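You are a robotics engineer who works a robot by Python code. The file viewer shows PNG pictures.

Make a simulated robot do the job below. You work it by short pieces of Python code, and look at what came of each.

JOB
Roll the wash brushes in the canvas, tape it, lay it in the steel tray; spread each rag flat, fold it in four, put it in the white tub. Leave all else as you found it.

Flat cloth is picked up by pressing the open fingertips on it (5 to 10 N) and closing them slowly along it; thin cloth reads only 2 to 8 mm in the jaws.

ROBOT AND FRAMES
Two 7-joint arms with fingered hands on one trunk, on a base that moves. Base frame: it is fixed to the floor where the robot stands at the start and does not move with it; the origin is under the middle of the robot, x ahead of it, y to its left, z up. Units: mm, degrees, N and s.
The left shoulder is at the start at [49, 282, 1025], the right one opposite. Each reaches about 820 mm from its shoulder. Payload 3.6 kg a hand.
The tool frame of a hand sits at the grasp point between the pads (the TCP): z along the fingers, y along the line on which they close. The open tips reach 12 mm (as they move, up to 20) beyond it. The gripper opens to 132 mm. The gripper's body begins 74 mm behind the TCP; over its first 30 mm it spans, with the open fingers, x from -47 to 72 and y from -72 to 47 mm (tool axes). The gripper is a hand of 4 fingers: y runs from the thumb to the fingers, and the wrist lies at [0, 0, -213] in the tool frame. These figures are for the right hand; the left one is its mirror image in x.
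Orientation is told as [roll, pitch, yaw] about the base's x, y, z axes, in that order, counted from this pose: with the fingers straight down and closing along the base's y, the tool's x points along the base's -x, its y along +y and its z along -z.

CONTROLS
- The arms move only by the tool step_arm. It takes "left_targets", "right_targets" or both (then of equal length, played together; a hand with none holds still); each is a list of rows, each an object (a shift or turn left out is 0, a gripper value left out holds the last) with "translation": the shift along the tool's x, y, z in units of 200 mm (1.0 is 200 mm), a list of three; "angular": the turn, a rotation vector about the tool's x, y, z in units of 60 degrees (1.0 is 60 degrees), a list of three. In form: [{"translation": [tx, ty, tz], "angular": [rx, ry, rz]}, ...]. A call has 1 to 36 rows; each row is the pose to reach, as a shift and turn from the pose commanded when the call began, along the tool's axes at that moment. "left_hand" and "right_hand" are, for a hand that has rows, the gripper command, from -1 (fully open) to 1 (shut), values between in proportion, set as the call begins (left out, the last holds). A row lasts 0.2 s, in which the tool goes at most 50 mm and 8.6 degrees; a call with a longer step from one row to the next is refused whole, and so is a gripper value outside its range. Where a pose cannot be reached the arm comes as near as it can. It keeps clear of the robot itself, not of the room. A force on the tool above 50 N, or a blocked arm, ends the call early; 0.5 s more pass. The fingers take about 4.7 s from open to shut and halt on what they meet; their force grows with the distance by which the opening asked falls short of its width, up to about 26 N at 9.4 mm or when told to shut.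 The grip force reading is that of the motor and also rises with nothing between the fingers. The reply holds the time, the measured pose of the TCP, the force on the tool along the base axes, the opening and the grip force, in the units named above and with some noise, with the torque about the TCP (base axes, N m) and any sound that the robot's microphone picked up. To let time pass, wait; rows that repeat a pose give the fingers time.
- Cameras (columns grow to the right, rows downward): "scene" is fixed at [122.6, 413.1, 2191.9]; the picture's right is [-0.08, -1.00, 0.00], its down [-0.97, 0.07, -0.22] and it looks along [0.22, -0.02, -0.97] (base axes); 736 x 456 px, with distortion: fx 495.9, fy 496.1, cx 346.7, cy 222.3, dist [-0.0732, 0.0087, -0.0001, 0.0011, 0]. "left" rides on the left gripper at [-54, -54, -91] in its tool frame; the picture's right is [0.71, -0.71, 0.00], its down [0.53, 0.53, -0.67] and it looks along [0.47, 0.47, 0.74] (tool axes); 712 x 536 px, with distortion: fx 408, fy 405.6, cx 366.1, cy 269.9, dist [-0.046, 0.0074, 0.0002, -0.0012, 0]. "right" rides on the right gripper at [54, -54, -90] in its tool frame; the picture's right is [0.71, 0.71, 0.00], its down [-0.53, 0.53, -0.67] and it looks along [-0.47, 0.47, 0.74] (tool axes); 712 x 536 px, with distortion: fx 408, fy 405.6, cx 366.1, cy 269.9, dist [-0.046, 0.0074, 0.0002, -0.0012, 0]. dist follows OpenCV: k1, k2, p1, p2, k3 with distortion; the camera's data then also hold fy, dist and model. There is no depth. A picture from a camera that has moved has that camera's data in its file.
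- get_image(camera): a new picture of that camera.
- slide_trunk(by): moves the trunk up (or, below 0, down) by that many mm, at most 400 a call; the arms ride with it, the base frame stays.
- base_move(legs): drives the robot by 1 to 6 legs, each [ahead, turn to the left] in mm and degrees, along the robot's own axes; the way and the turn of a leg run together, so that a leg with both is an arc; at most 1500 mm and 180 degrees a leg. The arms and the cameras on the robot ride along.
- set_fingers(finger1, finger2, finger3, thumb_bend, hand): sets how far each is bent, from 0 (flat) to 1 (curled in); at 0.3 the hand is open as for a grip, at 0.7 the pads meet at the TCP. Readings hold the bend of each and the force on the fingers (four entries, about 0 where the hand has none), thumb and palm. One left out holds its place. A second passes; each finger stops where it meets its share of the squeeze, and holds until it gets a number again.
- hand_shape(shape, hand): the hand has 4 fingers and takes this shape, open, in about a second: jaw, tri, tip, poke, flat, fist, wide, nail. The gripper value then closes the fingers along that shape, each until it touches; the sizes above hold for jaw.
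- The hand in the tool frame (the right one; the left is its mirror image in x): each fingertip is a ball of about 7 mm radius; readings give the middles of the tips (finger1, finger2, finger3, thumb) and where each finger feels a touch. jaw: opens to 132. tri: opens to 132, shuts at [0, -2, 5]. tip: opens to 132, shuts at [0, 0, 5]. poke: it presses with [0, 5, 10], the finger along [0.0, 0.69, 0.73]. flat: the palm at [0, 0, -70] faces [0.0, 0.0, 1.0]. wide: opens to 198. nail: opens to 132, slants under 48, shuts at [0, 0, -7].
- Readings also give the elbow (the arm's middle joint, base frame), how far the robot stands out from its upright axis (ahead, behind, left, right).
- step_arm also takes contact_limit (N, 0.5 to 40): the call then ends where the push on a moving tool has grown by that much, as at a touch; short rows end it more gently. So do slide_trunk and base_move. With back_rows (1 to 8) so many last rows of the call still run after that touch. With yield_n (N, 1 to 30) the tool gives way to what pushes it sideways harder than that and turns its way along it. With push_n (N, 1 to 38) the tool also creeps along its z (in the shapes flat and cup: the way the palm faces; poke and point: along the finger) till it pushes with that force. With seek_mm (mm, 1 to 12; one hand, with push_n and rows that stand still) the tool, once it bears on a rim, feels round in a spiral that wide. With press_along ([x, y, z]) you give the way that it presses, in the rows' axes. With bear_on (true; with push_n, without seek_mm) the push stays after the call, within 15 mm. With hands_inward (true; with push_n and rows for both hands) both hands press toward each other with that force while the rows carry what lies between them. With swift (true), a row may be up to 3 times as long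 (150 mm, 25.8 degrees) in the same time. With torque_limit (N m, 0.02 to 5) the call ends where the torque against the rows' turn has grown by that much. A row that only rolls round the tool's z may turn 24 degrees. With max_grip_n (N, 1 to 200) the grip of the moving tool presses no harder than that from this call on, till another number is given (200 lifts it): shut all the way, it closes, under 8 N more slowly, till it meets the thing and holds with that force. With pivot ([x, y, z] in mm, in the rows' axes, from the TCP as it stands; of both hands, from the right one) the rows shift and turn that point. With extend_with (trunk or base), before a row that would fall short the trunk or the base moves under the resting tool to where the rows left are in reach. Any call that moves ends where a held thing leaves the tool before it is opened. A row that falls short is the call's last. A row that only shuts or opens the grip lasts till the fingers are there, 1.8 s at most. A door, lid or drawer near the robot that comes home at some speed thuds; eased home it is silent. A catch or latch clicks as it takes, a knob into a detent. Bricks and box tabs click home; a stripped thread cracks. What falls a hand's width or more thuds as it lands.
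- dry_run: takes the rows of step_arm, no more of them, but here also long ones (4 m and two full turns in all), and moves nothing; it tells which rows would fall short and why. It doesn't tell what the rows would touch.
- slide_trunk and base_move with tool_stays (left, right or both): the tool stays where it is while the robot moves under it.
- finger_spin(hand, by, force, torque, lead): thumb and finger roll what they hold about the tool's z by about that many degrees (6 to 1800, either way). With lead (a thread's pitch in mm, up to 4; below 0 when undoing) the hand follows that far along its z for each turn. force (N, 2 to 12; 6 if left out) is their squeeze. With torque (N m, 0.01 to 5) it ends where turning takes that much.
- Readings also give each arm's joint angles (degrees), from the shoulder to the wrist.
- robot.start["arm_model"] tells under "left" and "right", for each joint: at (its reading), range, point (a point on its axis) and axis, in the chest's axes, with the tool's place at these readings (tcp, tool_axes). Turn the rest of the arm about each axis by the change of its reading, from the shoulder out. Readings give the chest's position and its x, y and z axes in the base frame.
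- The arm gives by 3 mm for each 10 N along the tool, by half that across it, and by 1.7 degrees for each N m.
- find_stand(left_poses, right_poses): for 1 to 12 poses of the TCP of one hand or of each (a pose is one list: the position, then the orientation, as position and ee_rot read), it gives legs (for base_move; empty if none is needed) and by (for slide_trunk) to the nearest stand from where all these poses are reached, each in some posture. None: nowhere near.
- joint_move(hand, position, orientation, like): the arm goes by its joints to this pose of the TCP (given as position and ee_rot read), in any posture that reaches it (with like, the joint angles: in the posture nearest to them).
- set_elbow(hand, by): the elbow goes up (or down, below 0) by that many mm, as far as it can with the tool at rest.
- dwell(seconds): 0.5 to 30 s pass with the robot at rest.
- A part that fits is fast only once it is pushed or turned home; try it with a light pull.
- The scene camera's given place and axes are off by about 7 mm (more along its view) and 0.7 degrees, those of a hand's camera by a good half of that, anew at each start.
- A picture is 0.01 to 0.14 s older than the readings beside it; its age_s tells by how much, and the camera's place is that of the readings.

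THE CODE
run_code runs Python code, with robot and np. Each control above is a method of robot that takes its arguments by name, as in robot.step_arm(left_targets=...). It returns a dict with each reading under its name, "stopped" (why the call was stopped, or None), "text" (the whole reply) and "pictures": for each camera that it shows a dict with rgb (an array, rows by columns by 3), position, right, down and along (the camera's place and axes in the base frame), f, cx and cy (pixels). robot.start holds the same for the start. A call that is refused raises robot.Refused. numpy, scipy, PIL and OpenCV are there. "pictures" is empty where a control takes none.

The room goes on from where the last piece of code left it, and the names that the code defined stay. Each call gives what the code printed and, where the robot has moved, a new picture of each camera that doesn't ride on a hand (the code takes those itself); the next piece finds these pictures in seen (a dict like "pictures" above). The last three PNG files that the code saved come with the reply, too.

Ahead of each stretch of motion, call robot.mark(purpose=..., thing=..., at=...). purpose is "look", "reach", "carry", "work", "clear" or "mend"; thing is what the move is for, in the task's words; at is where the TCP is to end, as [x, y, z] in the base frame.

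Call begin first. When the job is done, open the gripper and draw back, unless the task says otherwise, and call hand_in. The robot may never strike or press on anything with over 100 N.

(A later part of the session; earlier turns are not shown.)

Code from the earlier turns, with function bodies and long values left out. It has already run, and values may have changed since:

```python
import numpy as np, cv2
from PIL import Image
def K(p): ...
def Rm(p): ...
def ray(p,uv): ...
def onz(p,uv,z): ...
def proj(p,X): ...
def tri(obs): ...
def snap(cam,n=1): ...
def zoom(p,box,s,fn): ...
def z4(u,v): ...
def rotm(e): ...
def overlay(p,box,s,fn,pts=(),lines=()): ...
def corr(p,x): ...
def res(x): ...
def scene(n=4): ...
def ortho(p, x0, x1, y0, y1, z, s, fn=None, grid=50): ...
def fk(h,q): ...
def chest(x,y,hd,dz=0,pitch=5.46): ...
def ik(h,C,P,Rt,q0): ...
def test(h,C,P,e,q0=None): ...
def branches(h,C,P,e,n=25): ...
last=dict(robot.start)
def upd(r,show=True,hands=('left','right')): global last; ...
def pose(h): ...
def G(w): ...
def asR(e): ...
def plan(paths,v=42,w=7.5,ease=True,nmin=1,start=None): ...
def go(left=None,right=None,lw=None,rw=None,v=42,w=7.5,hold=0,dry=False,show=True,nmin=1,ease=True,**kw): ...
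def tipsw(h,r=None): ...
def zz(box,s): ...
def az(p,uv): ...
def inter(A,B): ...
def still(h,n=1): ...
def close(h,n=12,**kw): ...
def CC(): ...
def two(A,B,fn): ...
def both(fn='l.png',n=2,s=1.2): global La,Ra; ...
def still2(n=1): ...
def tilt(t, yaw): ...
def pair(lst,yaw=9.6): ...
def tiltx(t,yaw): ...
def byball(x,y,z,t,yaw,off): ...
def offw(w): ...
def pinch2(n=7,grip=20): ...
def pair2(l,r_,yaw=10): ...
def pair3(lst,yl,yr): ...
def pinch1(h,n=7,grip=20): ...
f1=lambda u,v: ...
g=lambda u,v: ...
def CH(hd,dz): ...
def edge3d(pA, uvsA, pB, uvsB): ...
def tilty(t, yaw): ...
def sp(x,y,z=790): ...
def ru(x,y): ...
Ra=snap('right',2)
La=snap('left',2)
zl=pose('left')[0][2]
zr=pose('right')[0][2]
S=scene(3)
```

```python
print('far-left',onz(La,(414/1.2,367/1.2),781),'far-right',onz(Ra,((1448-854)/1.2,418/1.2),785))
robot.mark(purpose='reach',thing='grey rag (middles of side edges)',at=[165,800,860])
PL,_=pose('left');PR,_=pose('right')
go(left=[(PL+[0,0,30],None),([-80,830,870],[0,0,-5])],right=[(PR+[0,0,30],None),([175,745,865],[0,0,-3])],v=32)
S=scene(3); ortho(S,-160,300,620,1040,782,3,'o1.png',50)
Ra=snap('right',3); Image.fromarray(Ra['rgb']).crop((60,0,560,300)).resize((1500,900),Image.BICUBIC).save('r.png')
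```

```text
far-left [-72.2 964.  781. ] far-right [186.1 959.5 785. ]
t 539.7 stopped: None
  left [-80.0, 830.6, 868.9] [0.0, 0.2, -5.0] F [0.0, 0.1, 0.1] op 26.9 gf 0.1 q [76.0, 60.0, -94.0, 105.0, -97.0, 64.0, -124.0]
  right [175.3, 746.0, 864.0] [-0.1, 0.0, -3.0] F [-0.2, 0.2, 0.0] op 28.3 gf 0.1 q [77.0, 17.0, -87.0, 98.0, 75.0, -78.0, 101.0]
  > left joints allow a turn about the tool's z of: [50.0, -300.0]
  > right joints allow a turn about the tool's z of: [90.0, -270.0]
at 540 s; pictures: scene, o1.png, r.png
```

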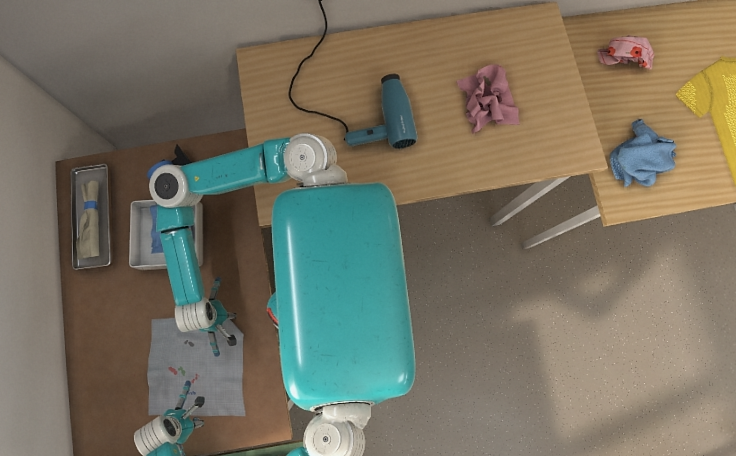

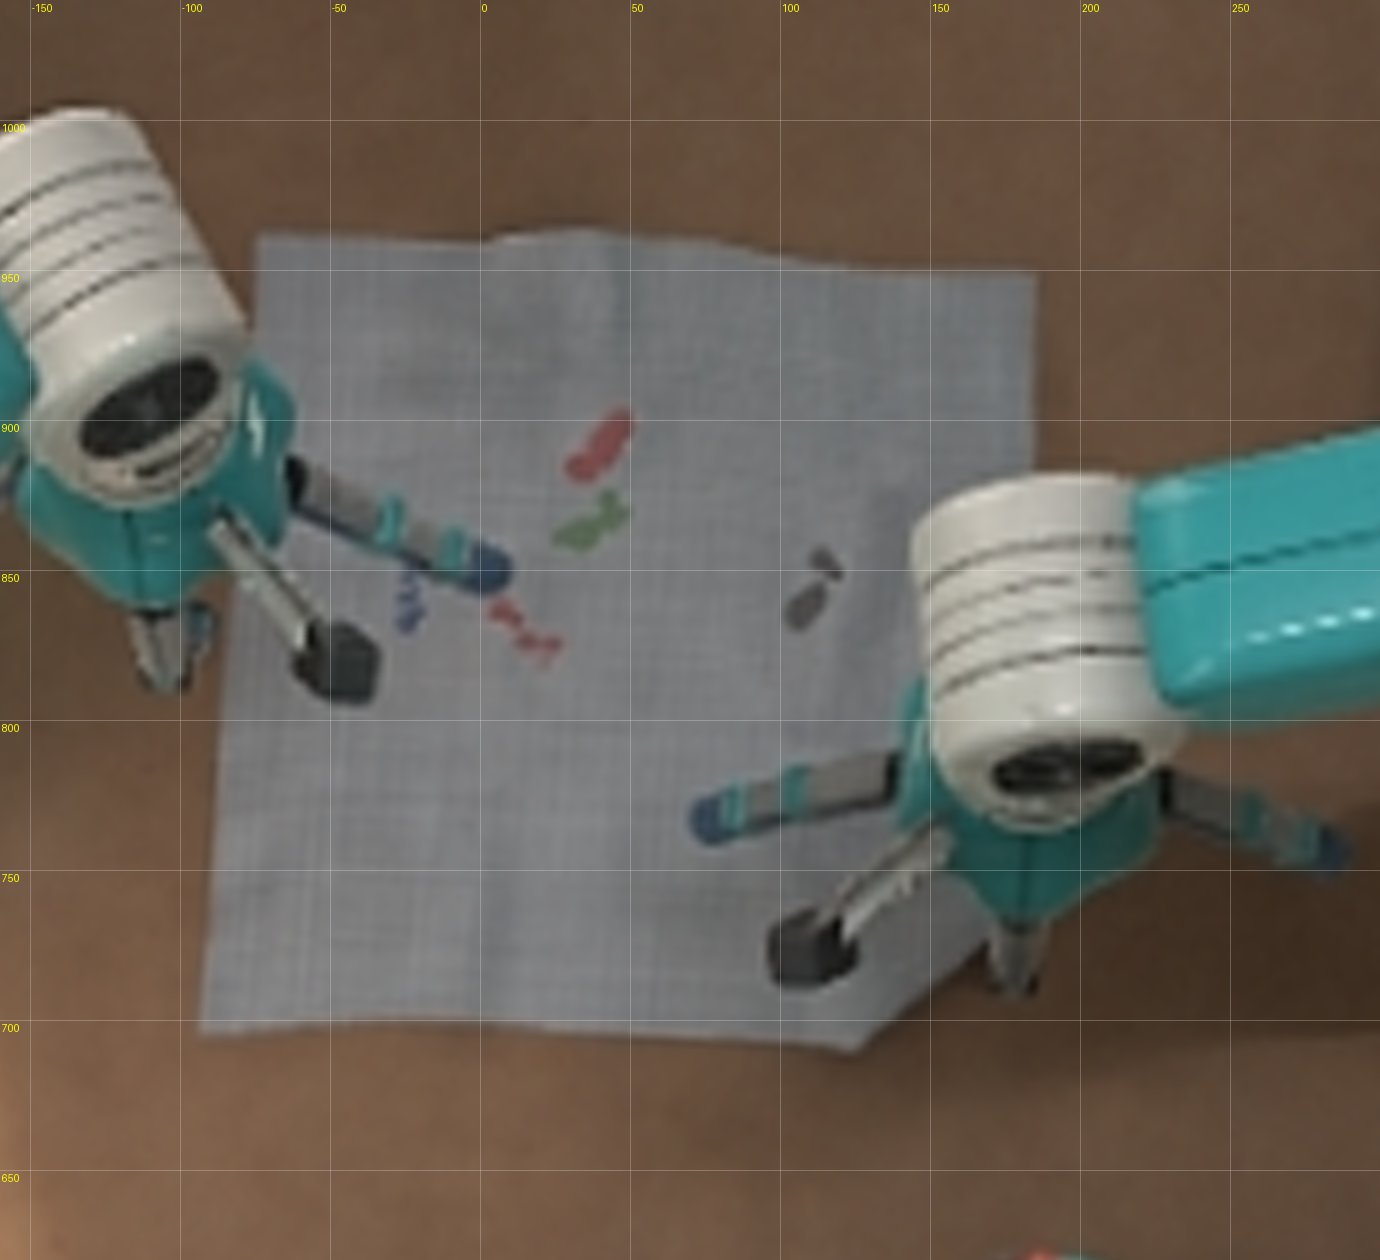

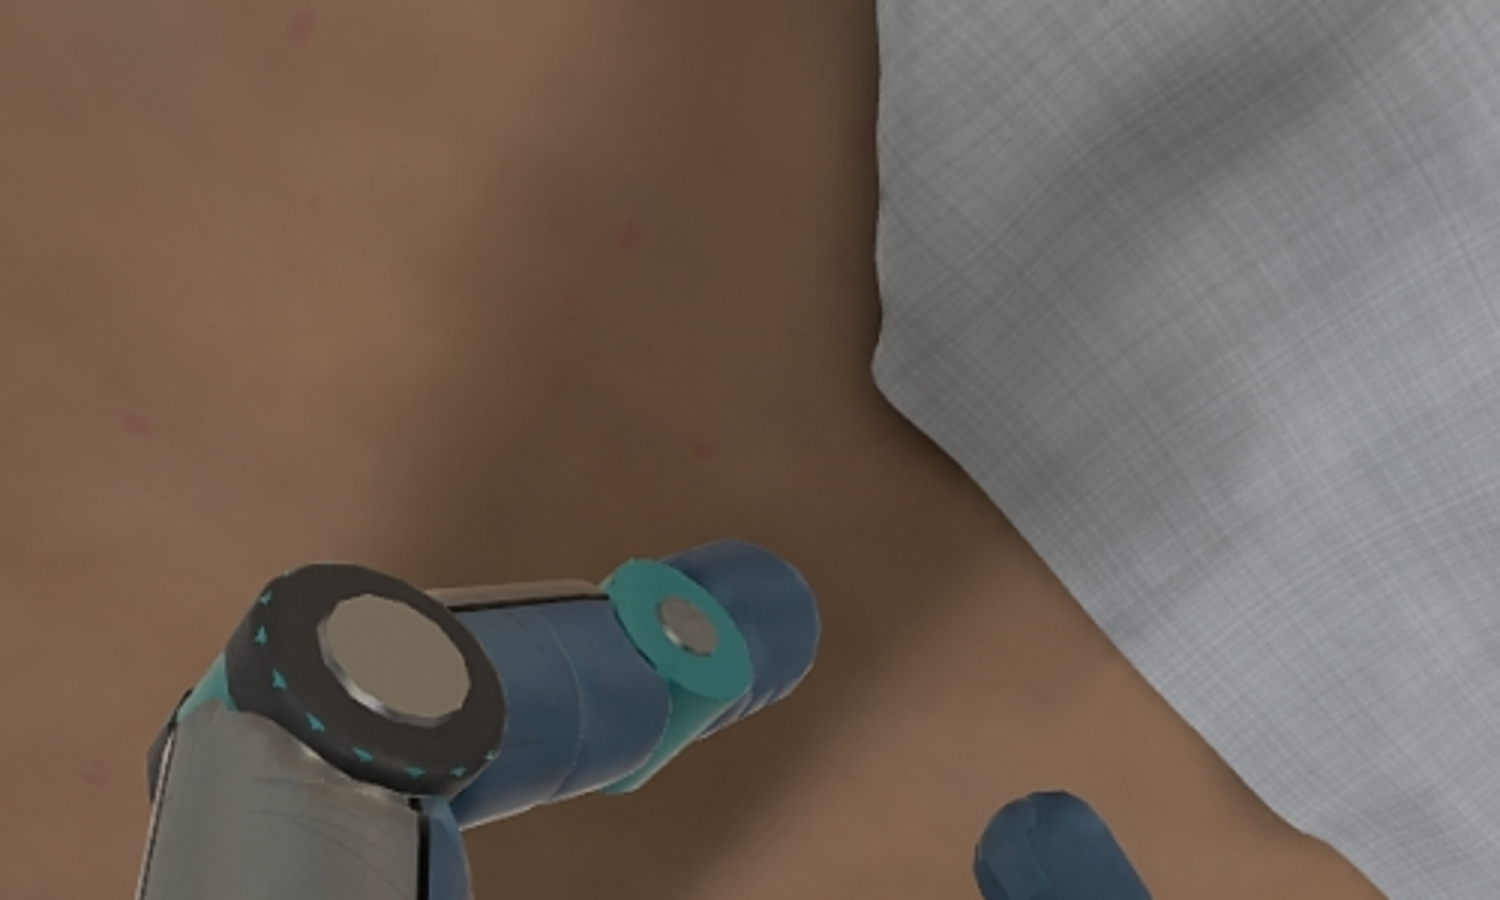

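```python
robot.dwell(seconds=1.0)
def pinch2s(sl=2.5,n=7,grip=20):
    PL,_=pose('left');PR,_=pose('right'); d=PR-PL; d[2]=0; d/=np.linalg.norm(d)
    upd(robot.step_arm(**still2(3),push_n=n),show=False)
    PL,_=pose('left');PR,_=pose('right')
    return go(left=[(PL+sl*d,None)],right=[(PR-sl*d,None)],nmin=4,ease=False,push_n=n,left_hand=1,right_hand=1,max_grip_n=grip)
robot.mark(purpose='reach',thing='grey rag (first fold)',at=[164,826,799])
go(left=[([-64,828,825],[0,0,-3]),([-64,828,794],[0,0,-3])],right=[([164,822,830],[0,0,-3]),([164,826,799],[0,0,-3])],lw=33,rw=33,v=26)
both('b0.png')
pinch2s()
print(last['left_fingertips'],last['right_fingertips'])
both('b.png')
```

```text
t 542.3 stopped: None
  left [-63.5, 827.8, 794.2] [0.1, 0.1, -2.6] F [-0.4, -0.5, 0.2] op 31.8 gf 0.0 q [69.0, 52.0, -96.0, 98.0, -104.0, 59.0, -119.0]
  right [163.4, 825.5, 798.5] [-0.2, 0.0, -2.9] F [-0.3, 0.1, 0.5] op 31.5 gf 0.1 q [72.0, 9.0, -87.0, 70.0, 75.0, -72.0, 81.0]
  > left joints allow a turn about the tool's z of: [50.0, -300.0]
  > right joints allow a turn about the tool's z of: [110.0, -250.0]
t 546.3 stopped: None
  left [-61.0, 828.4, 793.0] [0.3, 0.2, -2.6] F [-1.5, -0.9, 7.6] op 0.0 gf 20.1 q [69.0, 51.0, -96.0, 97.0, -104.0, 59.0, -119.0]
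  right [160.6, 825.0, 795.9] [-0.1, 0.1, -2.9] F [0.2, 0.0, 5.7] op 10.1 gf 20.3 q [72.0, 8.0, -87.0, 69.0, 75.0, -72.0, 81.0]
  > left joints allow a turn about the tool's z of: [50.0, -330.0]
  > right joints allow a turn about the tool's z of: [110.0, -250.0]
[[-78.7, -0.7, 2.9], [0.2, 5.4, 6.3], [78.7, 0.2, 1.2], [-0.6, -7.4, 6.0]] [[75.3, 0.0, 3.9], [-0.5, 3.0, 0.7], [-75.5, 0.1, 3.8], [-0.2, -8.2, 3.1]]
at 546 s; pictures: scene, b0.png, b.png
```

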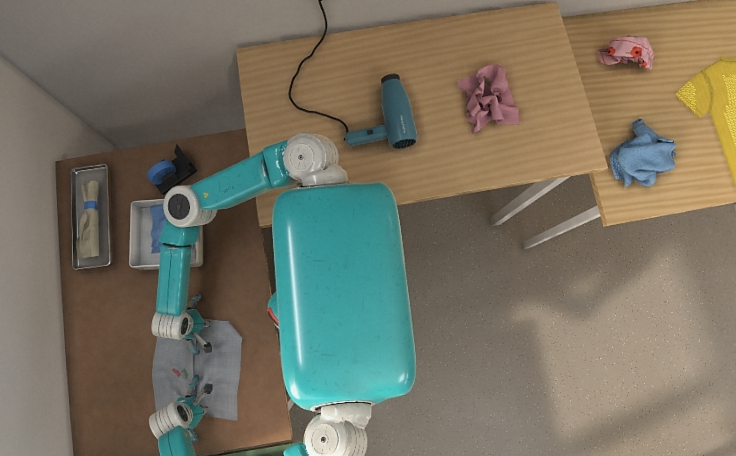

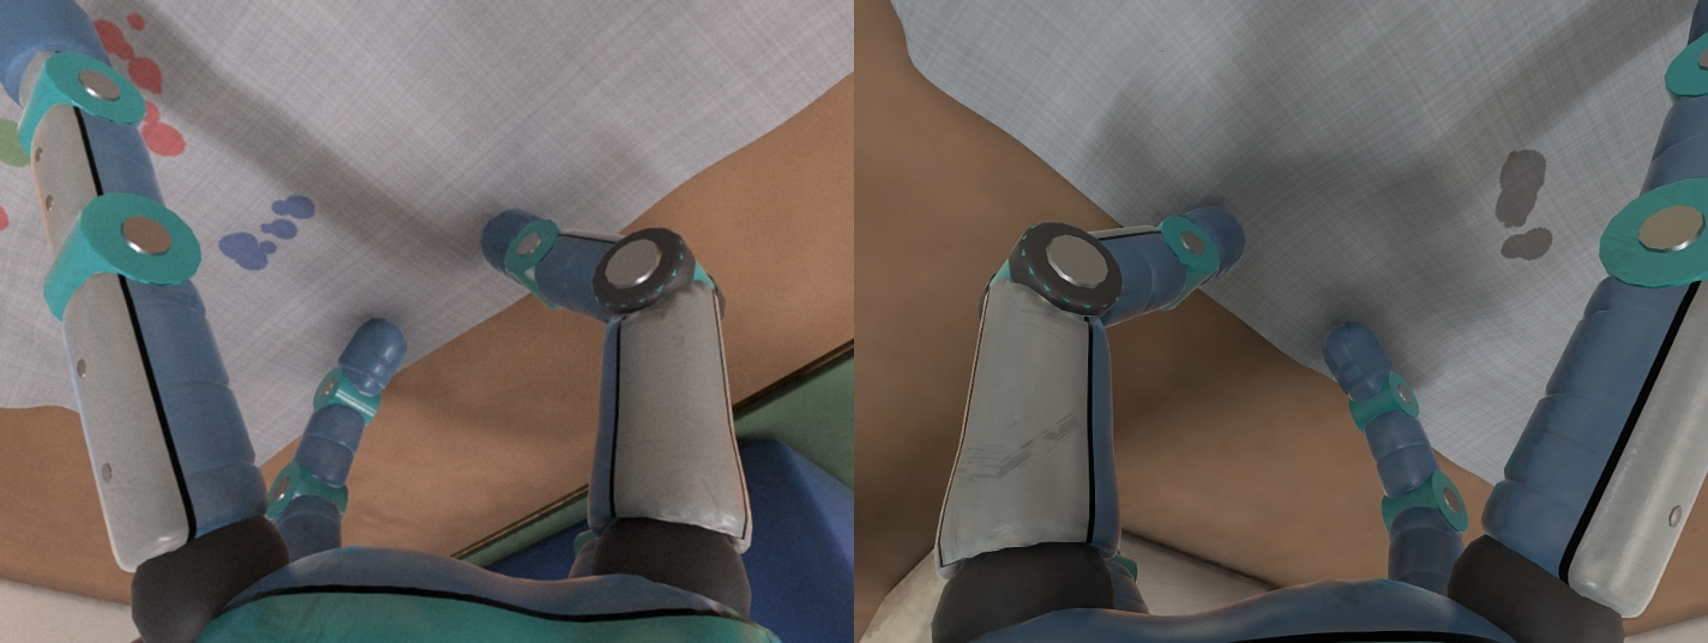

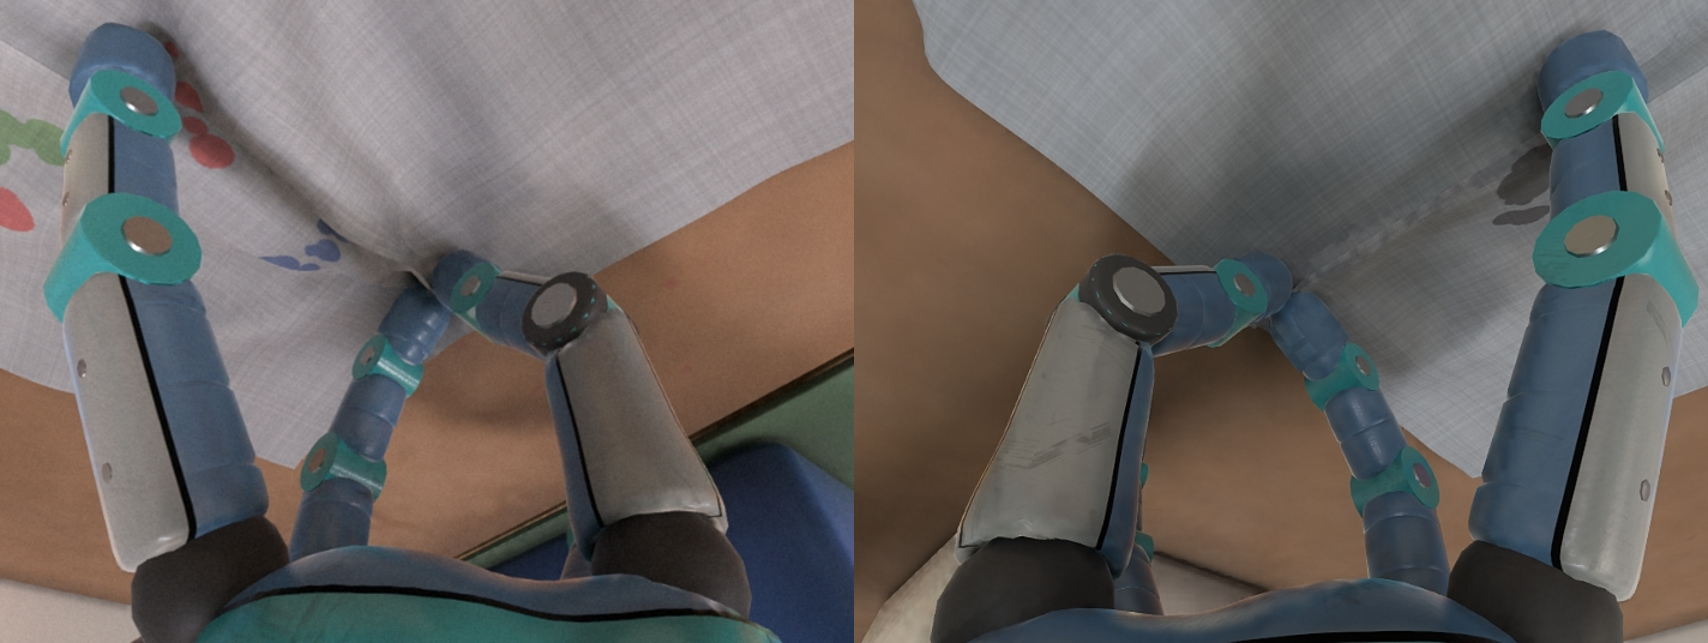

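```python
robot.mark(purpose='work',thing='grey rag (first fold)',at=[215,835,990])
go(left=[([-60,828,832],[0,0,-3])],right=[([161,825,836],[0,0,-3])],v=15)
both('b.png')
```

```text
t 547.7 stopped: None
  left [-60.1, 828.4, 829.0] [-0.5, -0.3, -3.1] F [0.1, -0.3, 0.1] op 0.0 gf 20.3 q [72.0, 54.0, -95.0, 101.0, -100.0, 62.0, -120.0]
  right [161.0, 825.3, 834.0] [-0.2, -0.4, -3.0] F [-0.2, 0.4, 0.0] op 9.4 gf 19.2 q [75.0, 11.0, -84.0, 74.0, 77.0, -76.0, 83.0]
  > left joints allow a turn about the tool's z of: [50.0, -300.0]
  > right joints allow a turn about the tool's z of: [90.0, -250.0]
at 548 s; pictures: scene, b.png
```

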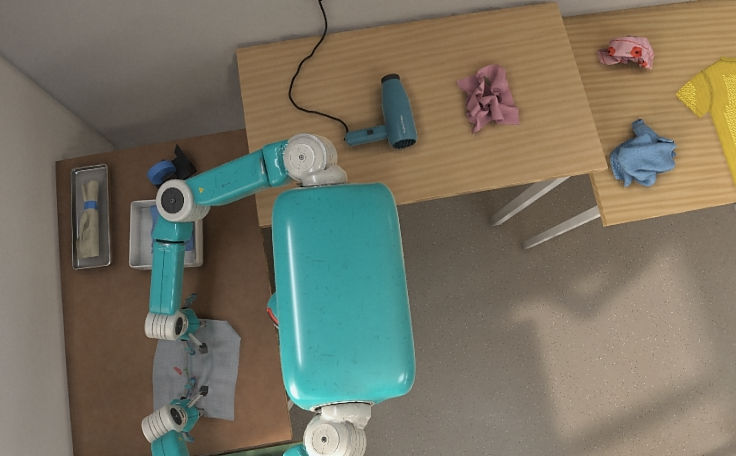

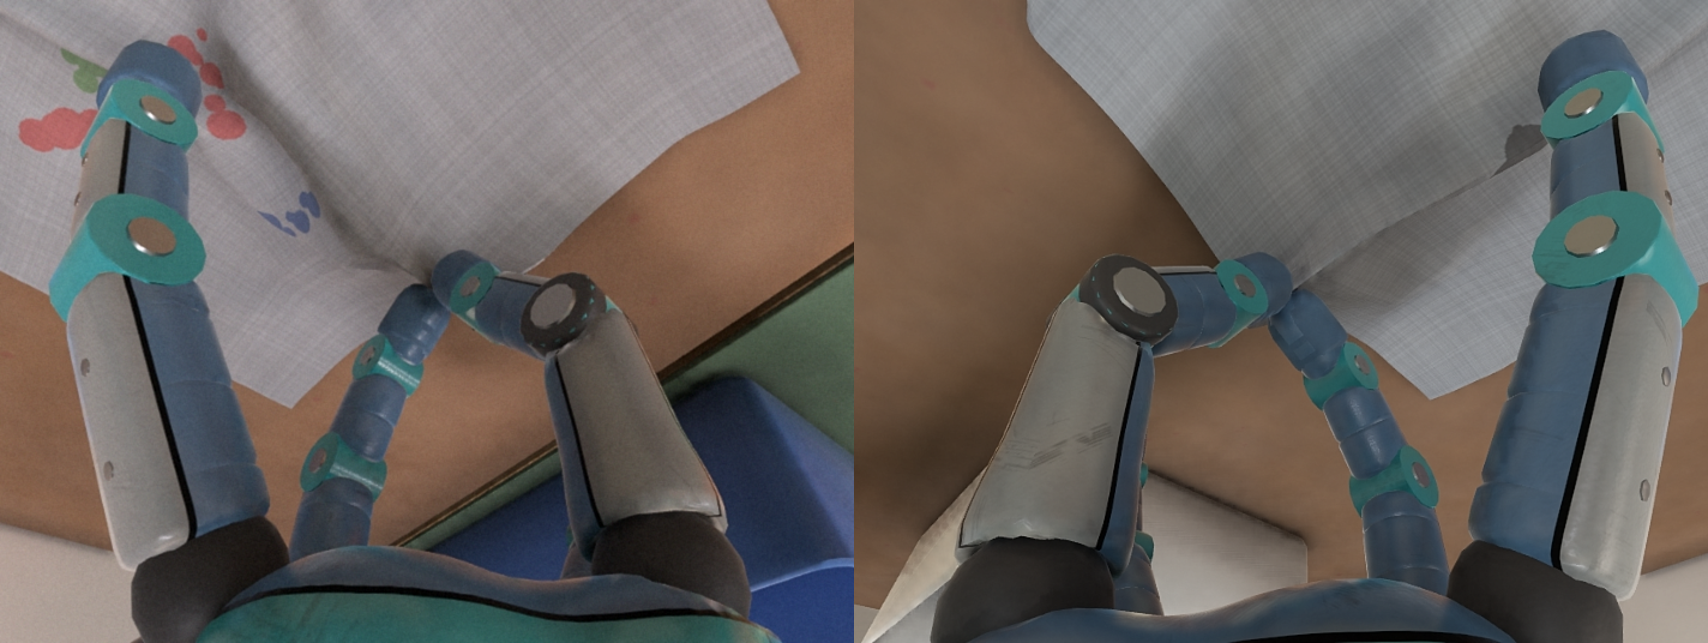

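```python
go(left=[([-50,828,910],[0,0,-2]),([-14,845,985],[0,0,0])],right=[([174,829,914],[0,0,-2]),([211,853,989],[0,0,0])],v=28)
both('b.png'); S=scene(3); ortho(S,-100,360,700,1060,783,3,'o1.png',50)
```

```text
t 549.7 stopped: None
  left [-14.3, 843.5, 985.5] [0.1, -0.1, 0.0] F [-0.1, -0.4, -0.2] op 0.0 gf 19.6 q [87.0, 56.0, -86.0, 107.0, -86.0, 77.0, -114.0]
  right [211.1, 852.8, 988.4] [0.2, 0.2, 0.0] F [-0.2, 0.2, 0.0] op 9.4 gf 20.1 q [86.0, 26.0, -74.0, 87.0, 88.0, -88.0, 79.0]
  > left joints allow a turn about the tool's z of: [50.0, -290.0]
  > right joints allow a turn about the tool's z of: [90.0, -250.0]
at 551 s; pictures: scene, b.png, o1.png
```

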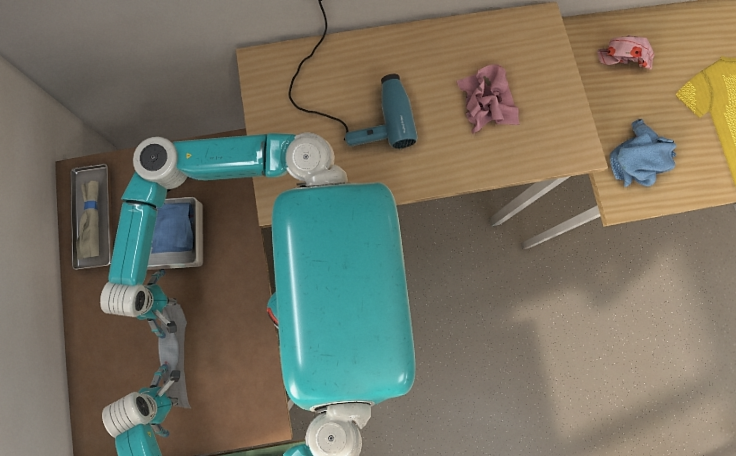

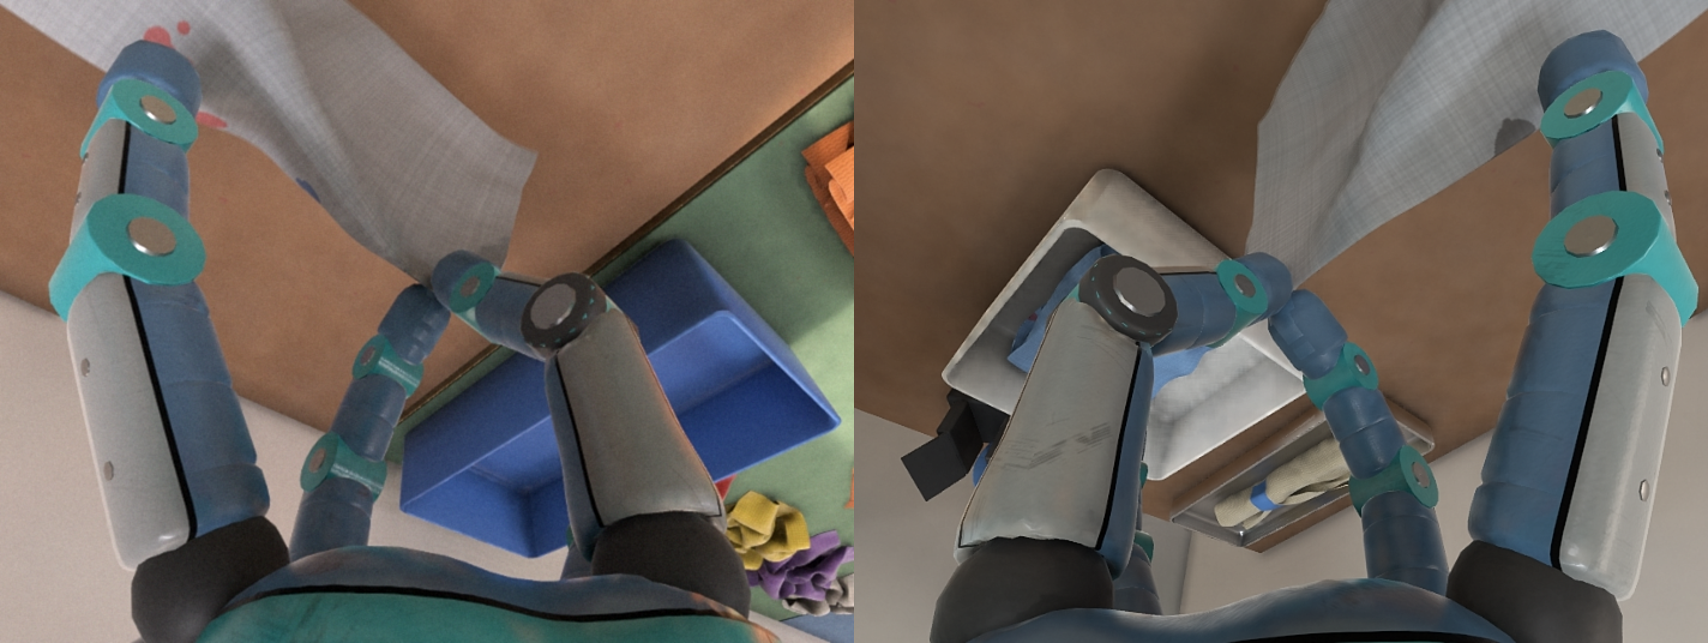

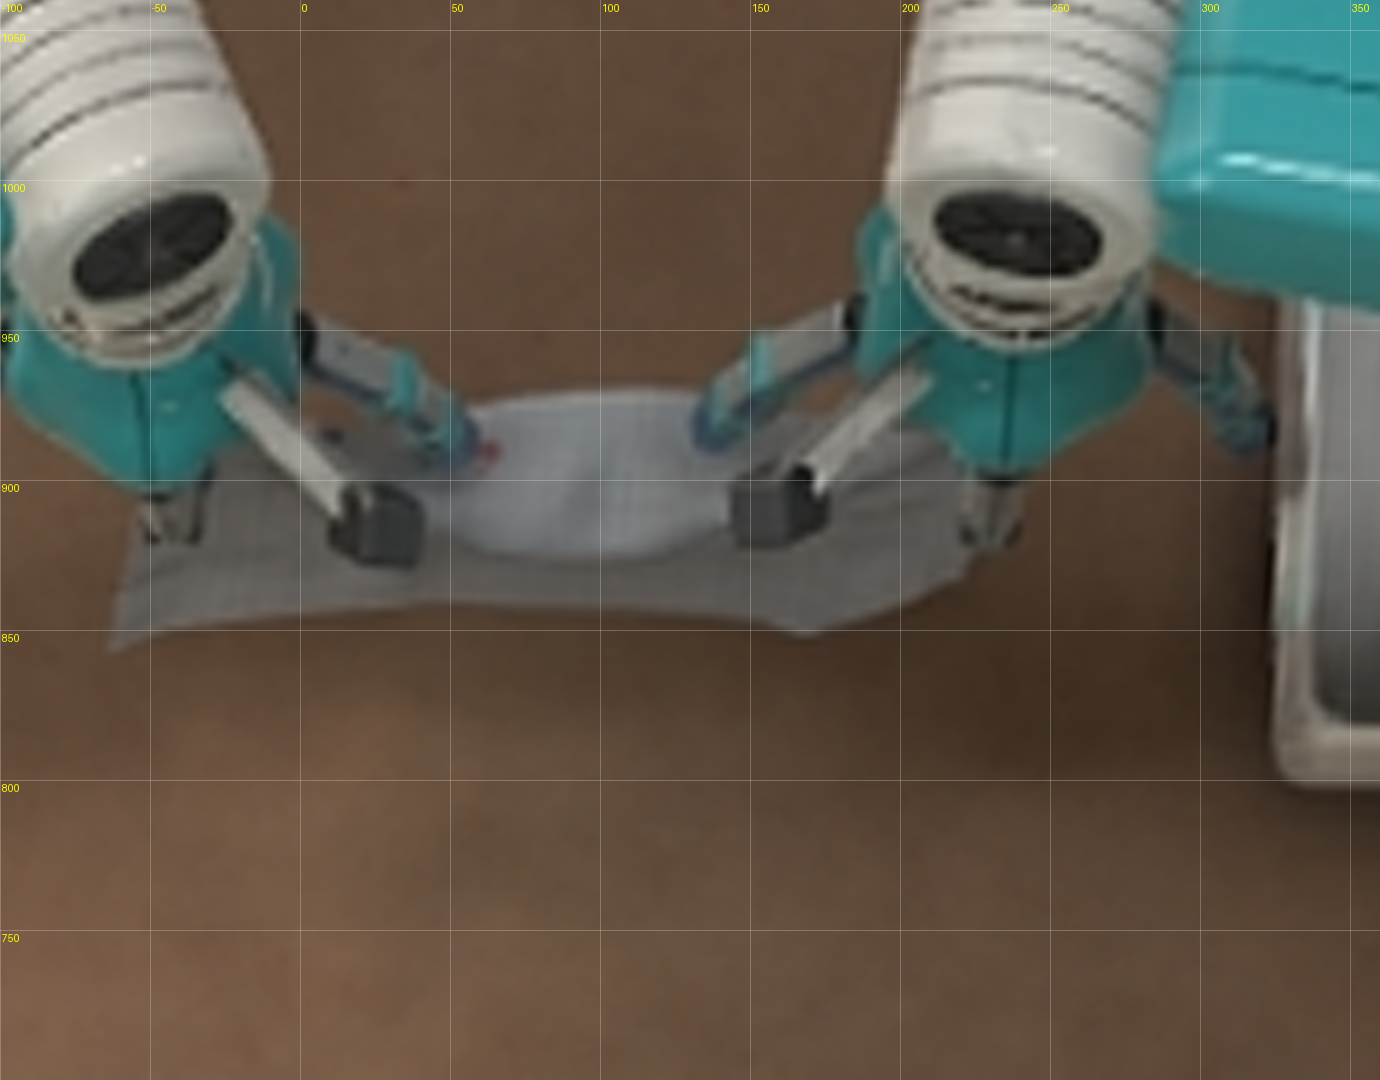

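```python
robot.mark(purpose='work',thing='grey rag (first fold)',at=[212,690,809])
go(left=[([-14,838,918],[0,0,0]),([-14,790,880],tiltx(-2,0)),([-14,745,850],tiltx(-4,0))],
   right=[([212,846,922],[0,0,0]),([212,798,884],tiltx(-2,0)),([212,753,854],tiltx(-4,0))],v=22)
Ra=snap('right',3); Image.fromarray(Ra['rgb']).crop((300,100,712,450)).resize((1236,1050),Image.BICUBIC).save('r.png')
S=scene(3); ortho(S,-100,360,620,980,783,3,'o1.png',50)
```

```text
t 553.7 stopped: None
  left [-13.9, 745.1, 849.6] [3.8, -0.2, 0.0] F [-0.4, -0.3, -0.1] op 0.0 gf 20.0 q [73.0, 54.0, -96.0, 124.0, -116.0, 66.0, -91.0]
  right [213.3, 752.9, 854.5] [3.8, -0.3, 0.1] F [-0.1, 0.3, 0.1] op 9.4 gf 20.6 q [74.0, 23.0, -87.0, 104.0, 68.0, -79.0, 99.0]
  > left joints allow a turn about the tool's z of: [110.0, -300.0]
  > right joints allow a turn about the tool's z of: [100.0, -280.0]
at 554 s; pictures: scene, r.png, o1.png
```

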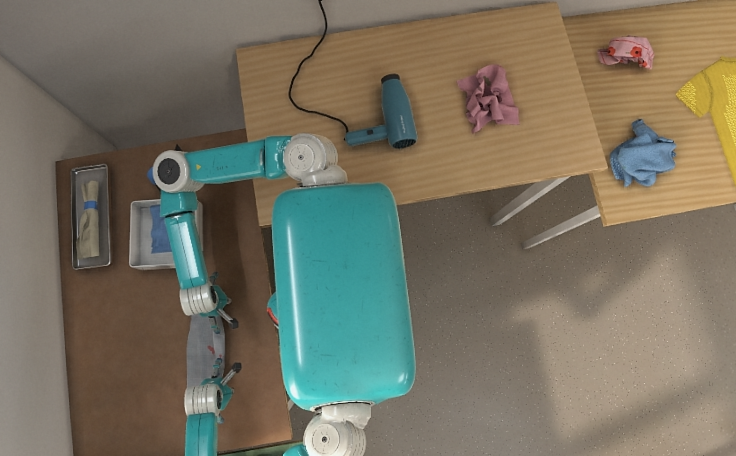

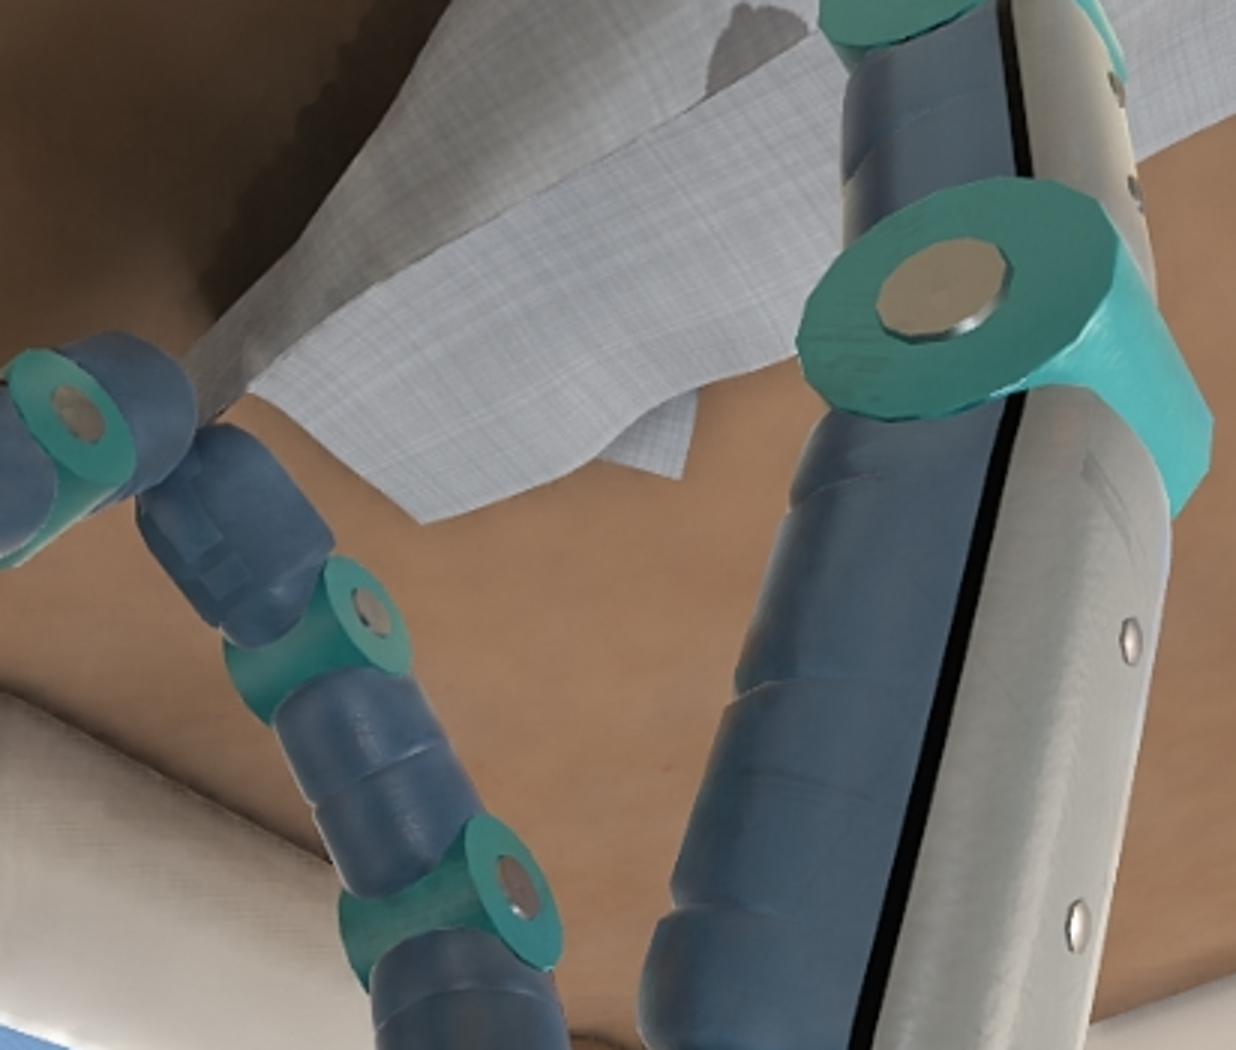

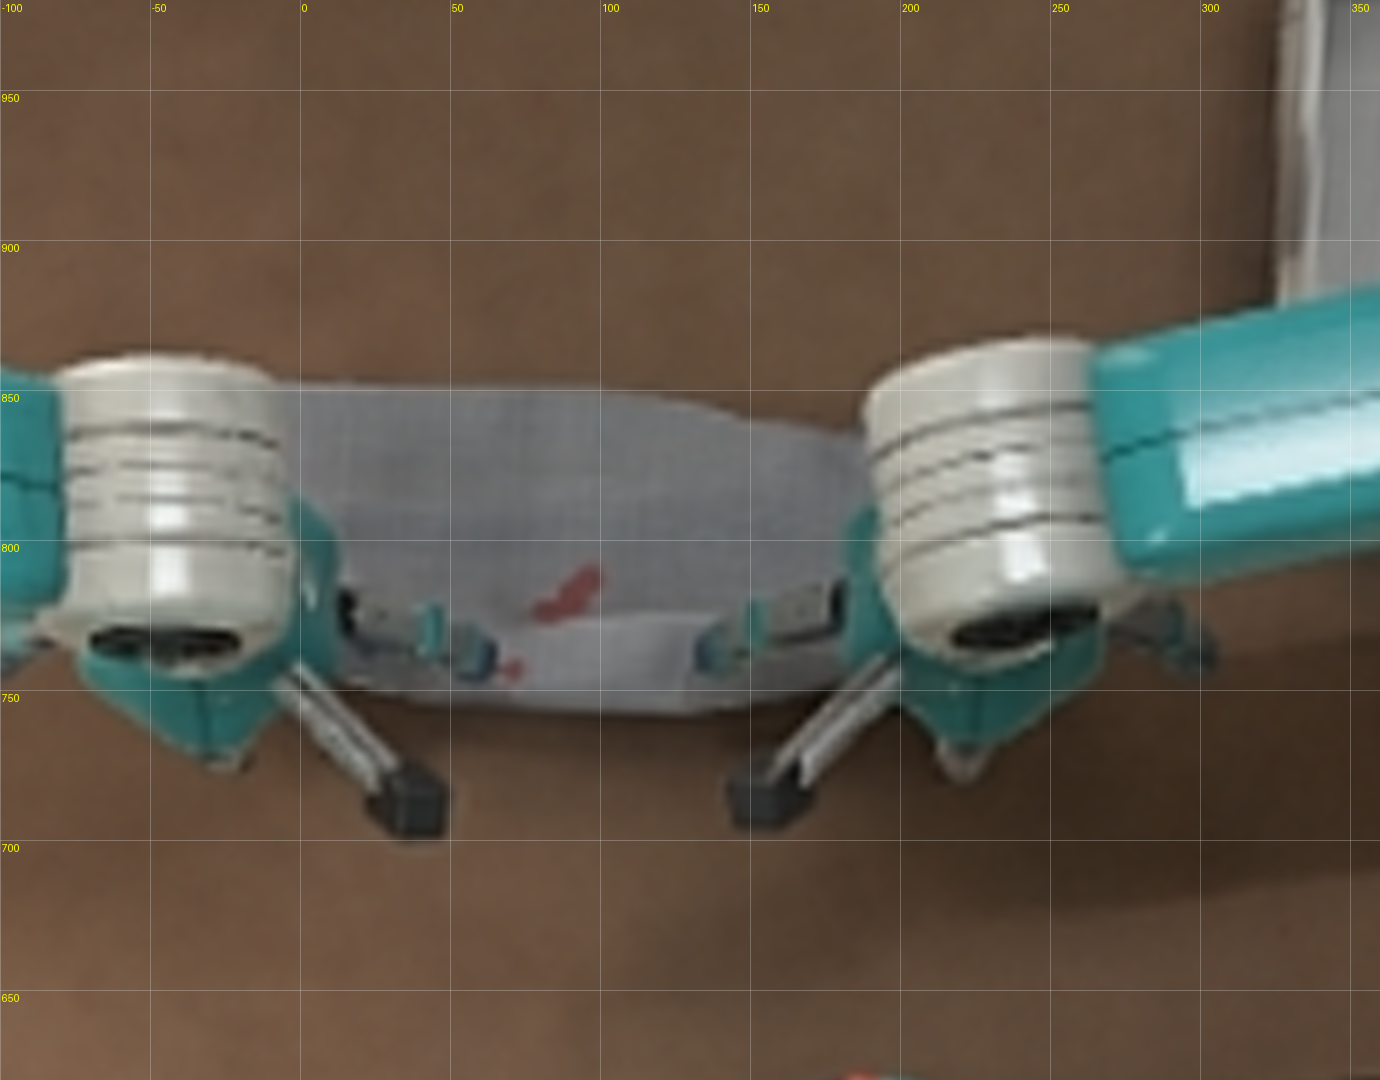

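```python
print('tip',onz(Ra,(300+682/3,100+479/3),790),'top corner',onz(Ra,(300+422/3,100+523/3),790))
go(left=[([-14,708,820],tiltx(-6,0)),([-14,675,805],tiltx(-8,0))],
   right=[([212,716,824],tiltx(-6,0)),([212,683,809],tiltx(-8,0))],v=20)
Ra=snap('right',3); La=snap('left',3); two(Image.fromarray(La['rgb']).crop((0,150,412,450)).resize((824,600),Image.BICUBIC),Image.fromarray(Ra['rgb']).crop((300,150,712,450)).resize((824,600),Image.BICUBIC),'r.png')
S=scene(3); ortho(S,-100,360,580,940,783,3,'o1.png',50)
```

```text
tip [196.8 860.8 790. ] top corner [235.  835.6 790. ]
t 555.5 stopped: None
  left [-13.3, 675.6, 804.8] [8.3, 0.2, 0.1] F [-0.1, -0.5, 0.3] op 0.0 gf 20.0 q [64.0, 51.0, -103.0, 133.0, -138.0, 72.0, -74.0]
  right [211.7, 683.7, 809.2] [8.0, 0.4, 0.0] F [0.0, 0.4, 0.0] op 9.4 gf 20.2 q [68.0, 18.0, -95.0, 112.0, 53.0, -81.0, 115.0]
  > left joints allow a turn about the tool's z of: [150.0, -300.0]
  > right joints allow a turn about the tool's z of: [120.0, -190.0]
at 555 s; pictures: scene, r.png, o1.png
```

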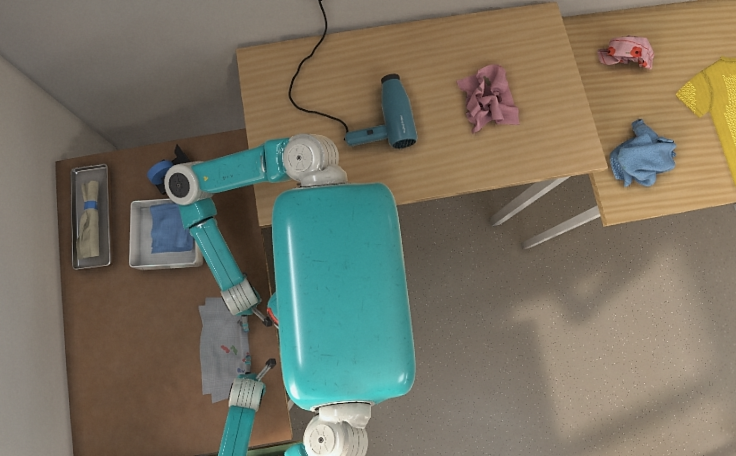

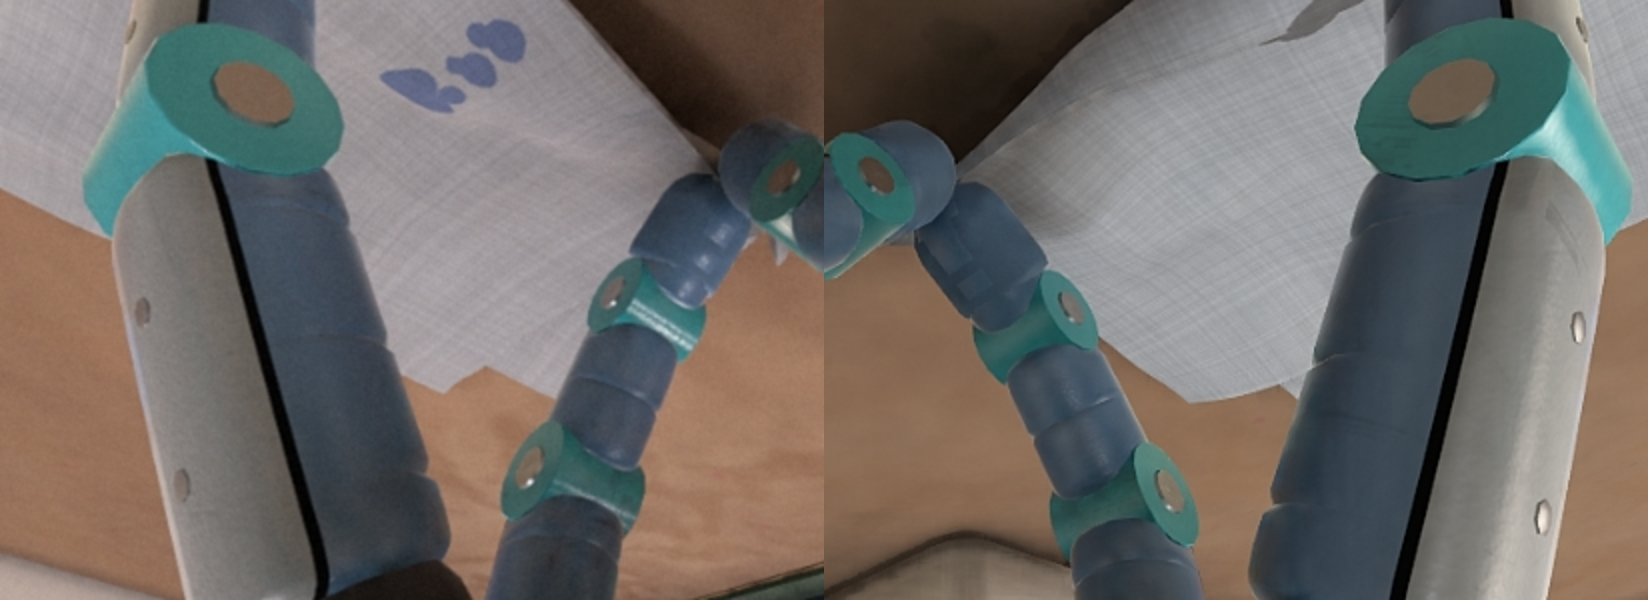

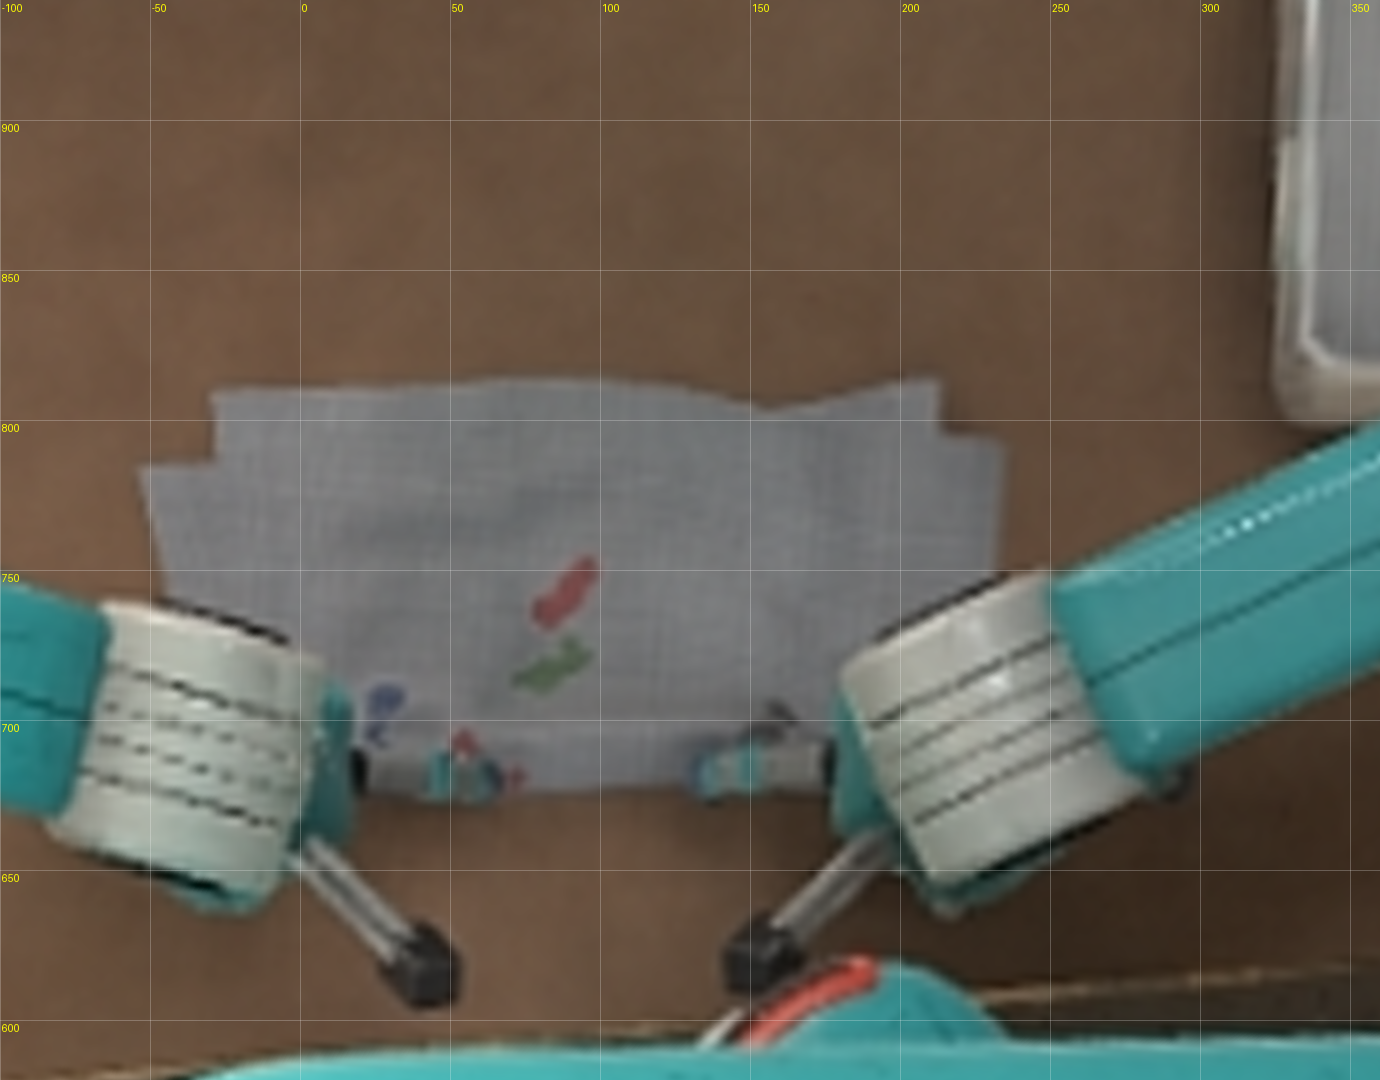

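```python
robot.mark(purpose='clear',thing='grey rag',at=[205,830,850])
PL,_=pose('left');PR,_=pose('right')
go(left=[(PL+[0,-10,0],None)],right=[(PR+[0,-10,0],None)],lw=24,rw=24,nmin=4,ease=False)
robot.mark(purpose='reach',thing='grey rag (square up the layers)',at=[205,830,850])
go(left=[(PL+[0,-10,38],None),([-22,800,850],[0,0,0])],right=[(PR+[0,-10,38],None),([206,808,854],[0,0,0])])
both('b.png'); S=scene(3); ortho(S,-100,360,580,940,783,3,'o1.png',50)
two(ortho(La,-80,60,740,880,783,5,None,20),ortho(Ra,130,270,740,880,787,5,None,20),'o2.png')
```

```text
t 556.7 stopped: None
  left [-13.6, 665.9, 804.2] [8.3, 0.2, 0.1] F [0.2, -0.3, 0.0] op 24.8 gf 0.0 q [63.0, 51.0, -103.0, 134.0, -140.0, 73.0, -73.0]
  right [211.4, 674.1, 808.3] [8.0, 0.4, 0.0] F [0.0, 0.3, -0.1] op 23.8 gf 0.0 q [68.0, 18.0, -95.0, 114.0, 53.0, -82.0, 116.0]
  > left joints allow a turn about the tool's z of: [150.0, -300.0]
  > right joints allow a turn about the tool's z of: [120.0, -180.0]
t 559.3 stopped: None
  left [-22.8, 799.6, 849.4] [0.1, -0.1, 0.0] F [-0.1, -0.2, 0.2] op 25.2 gf 0.0 q [75.0, 53.0, -96.0, 110.0, -103.0, 64.0, -106.0]
  right [206.2, 807.8, 855.6] [0.3, -0.1, 0.0] F [-0.5, 0.3, 0.0] op 23.8 gf 0.1 q [74.0, 21.0, -84.0, 90.0, 75.0, -78.0, 85.0]
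  > left joints allow a turn about the tool's z of: [60.0, -300.0]
  > right joints allow a turn about the tool's z of: [90.0, -260.0]
at 559 s; pictures: scene, b.png, o1.png, o2.png
```

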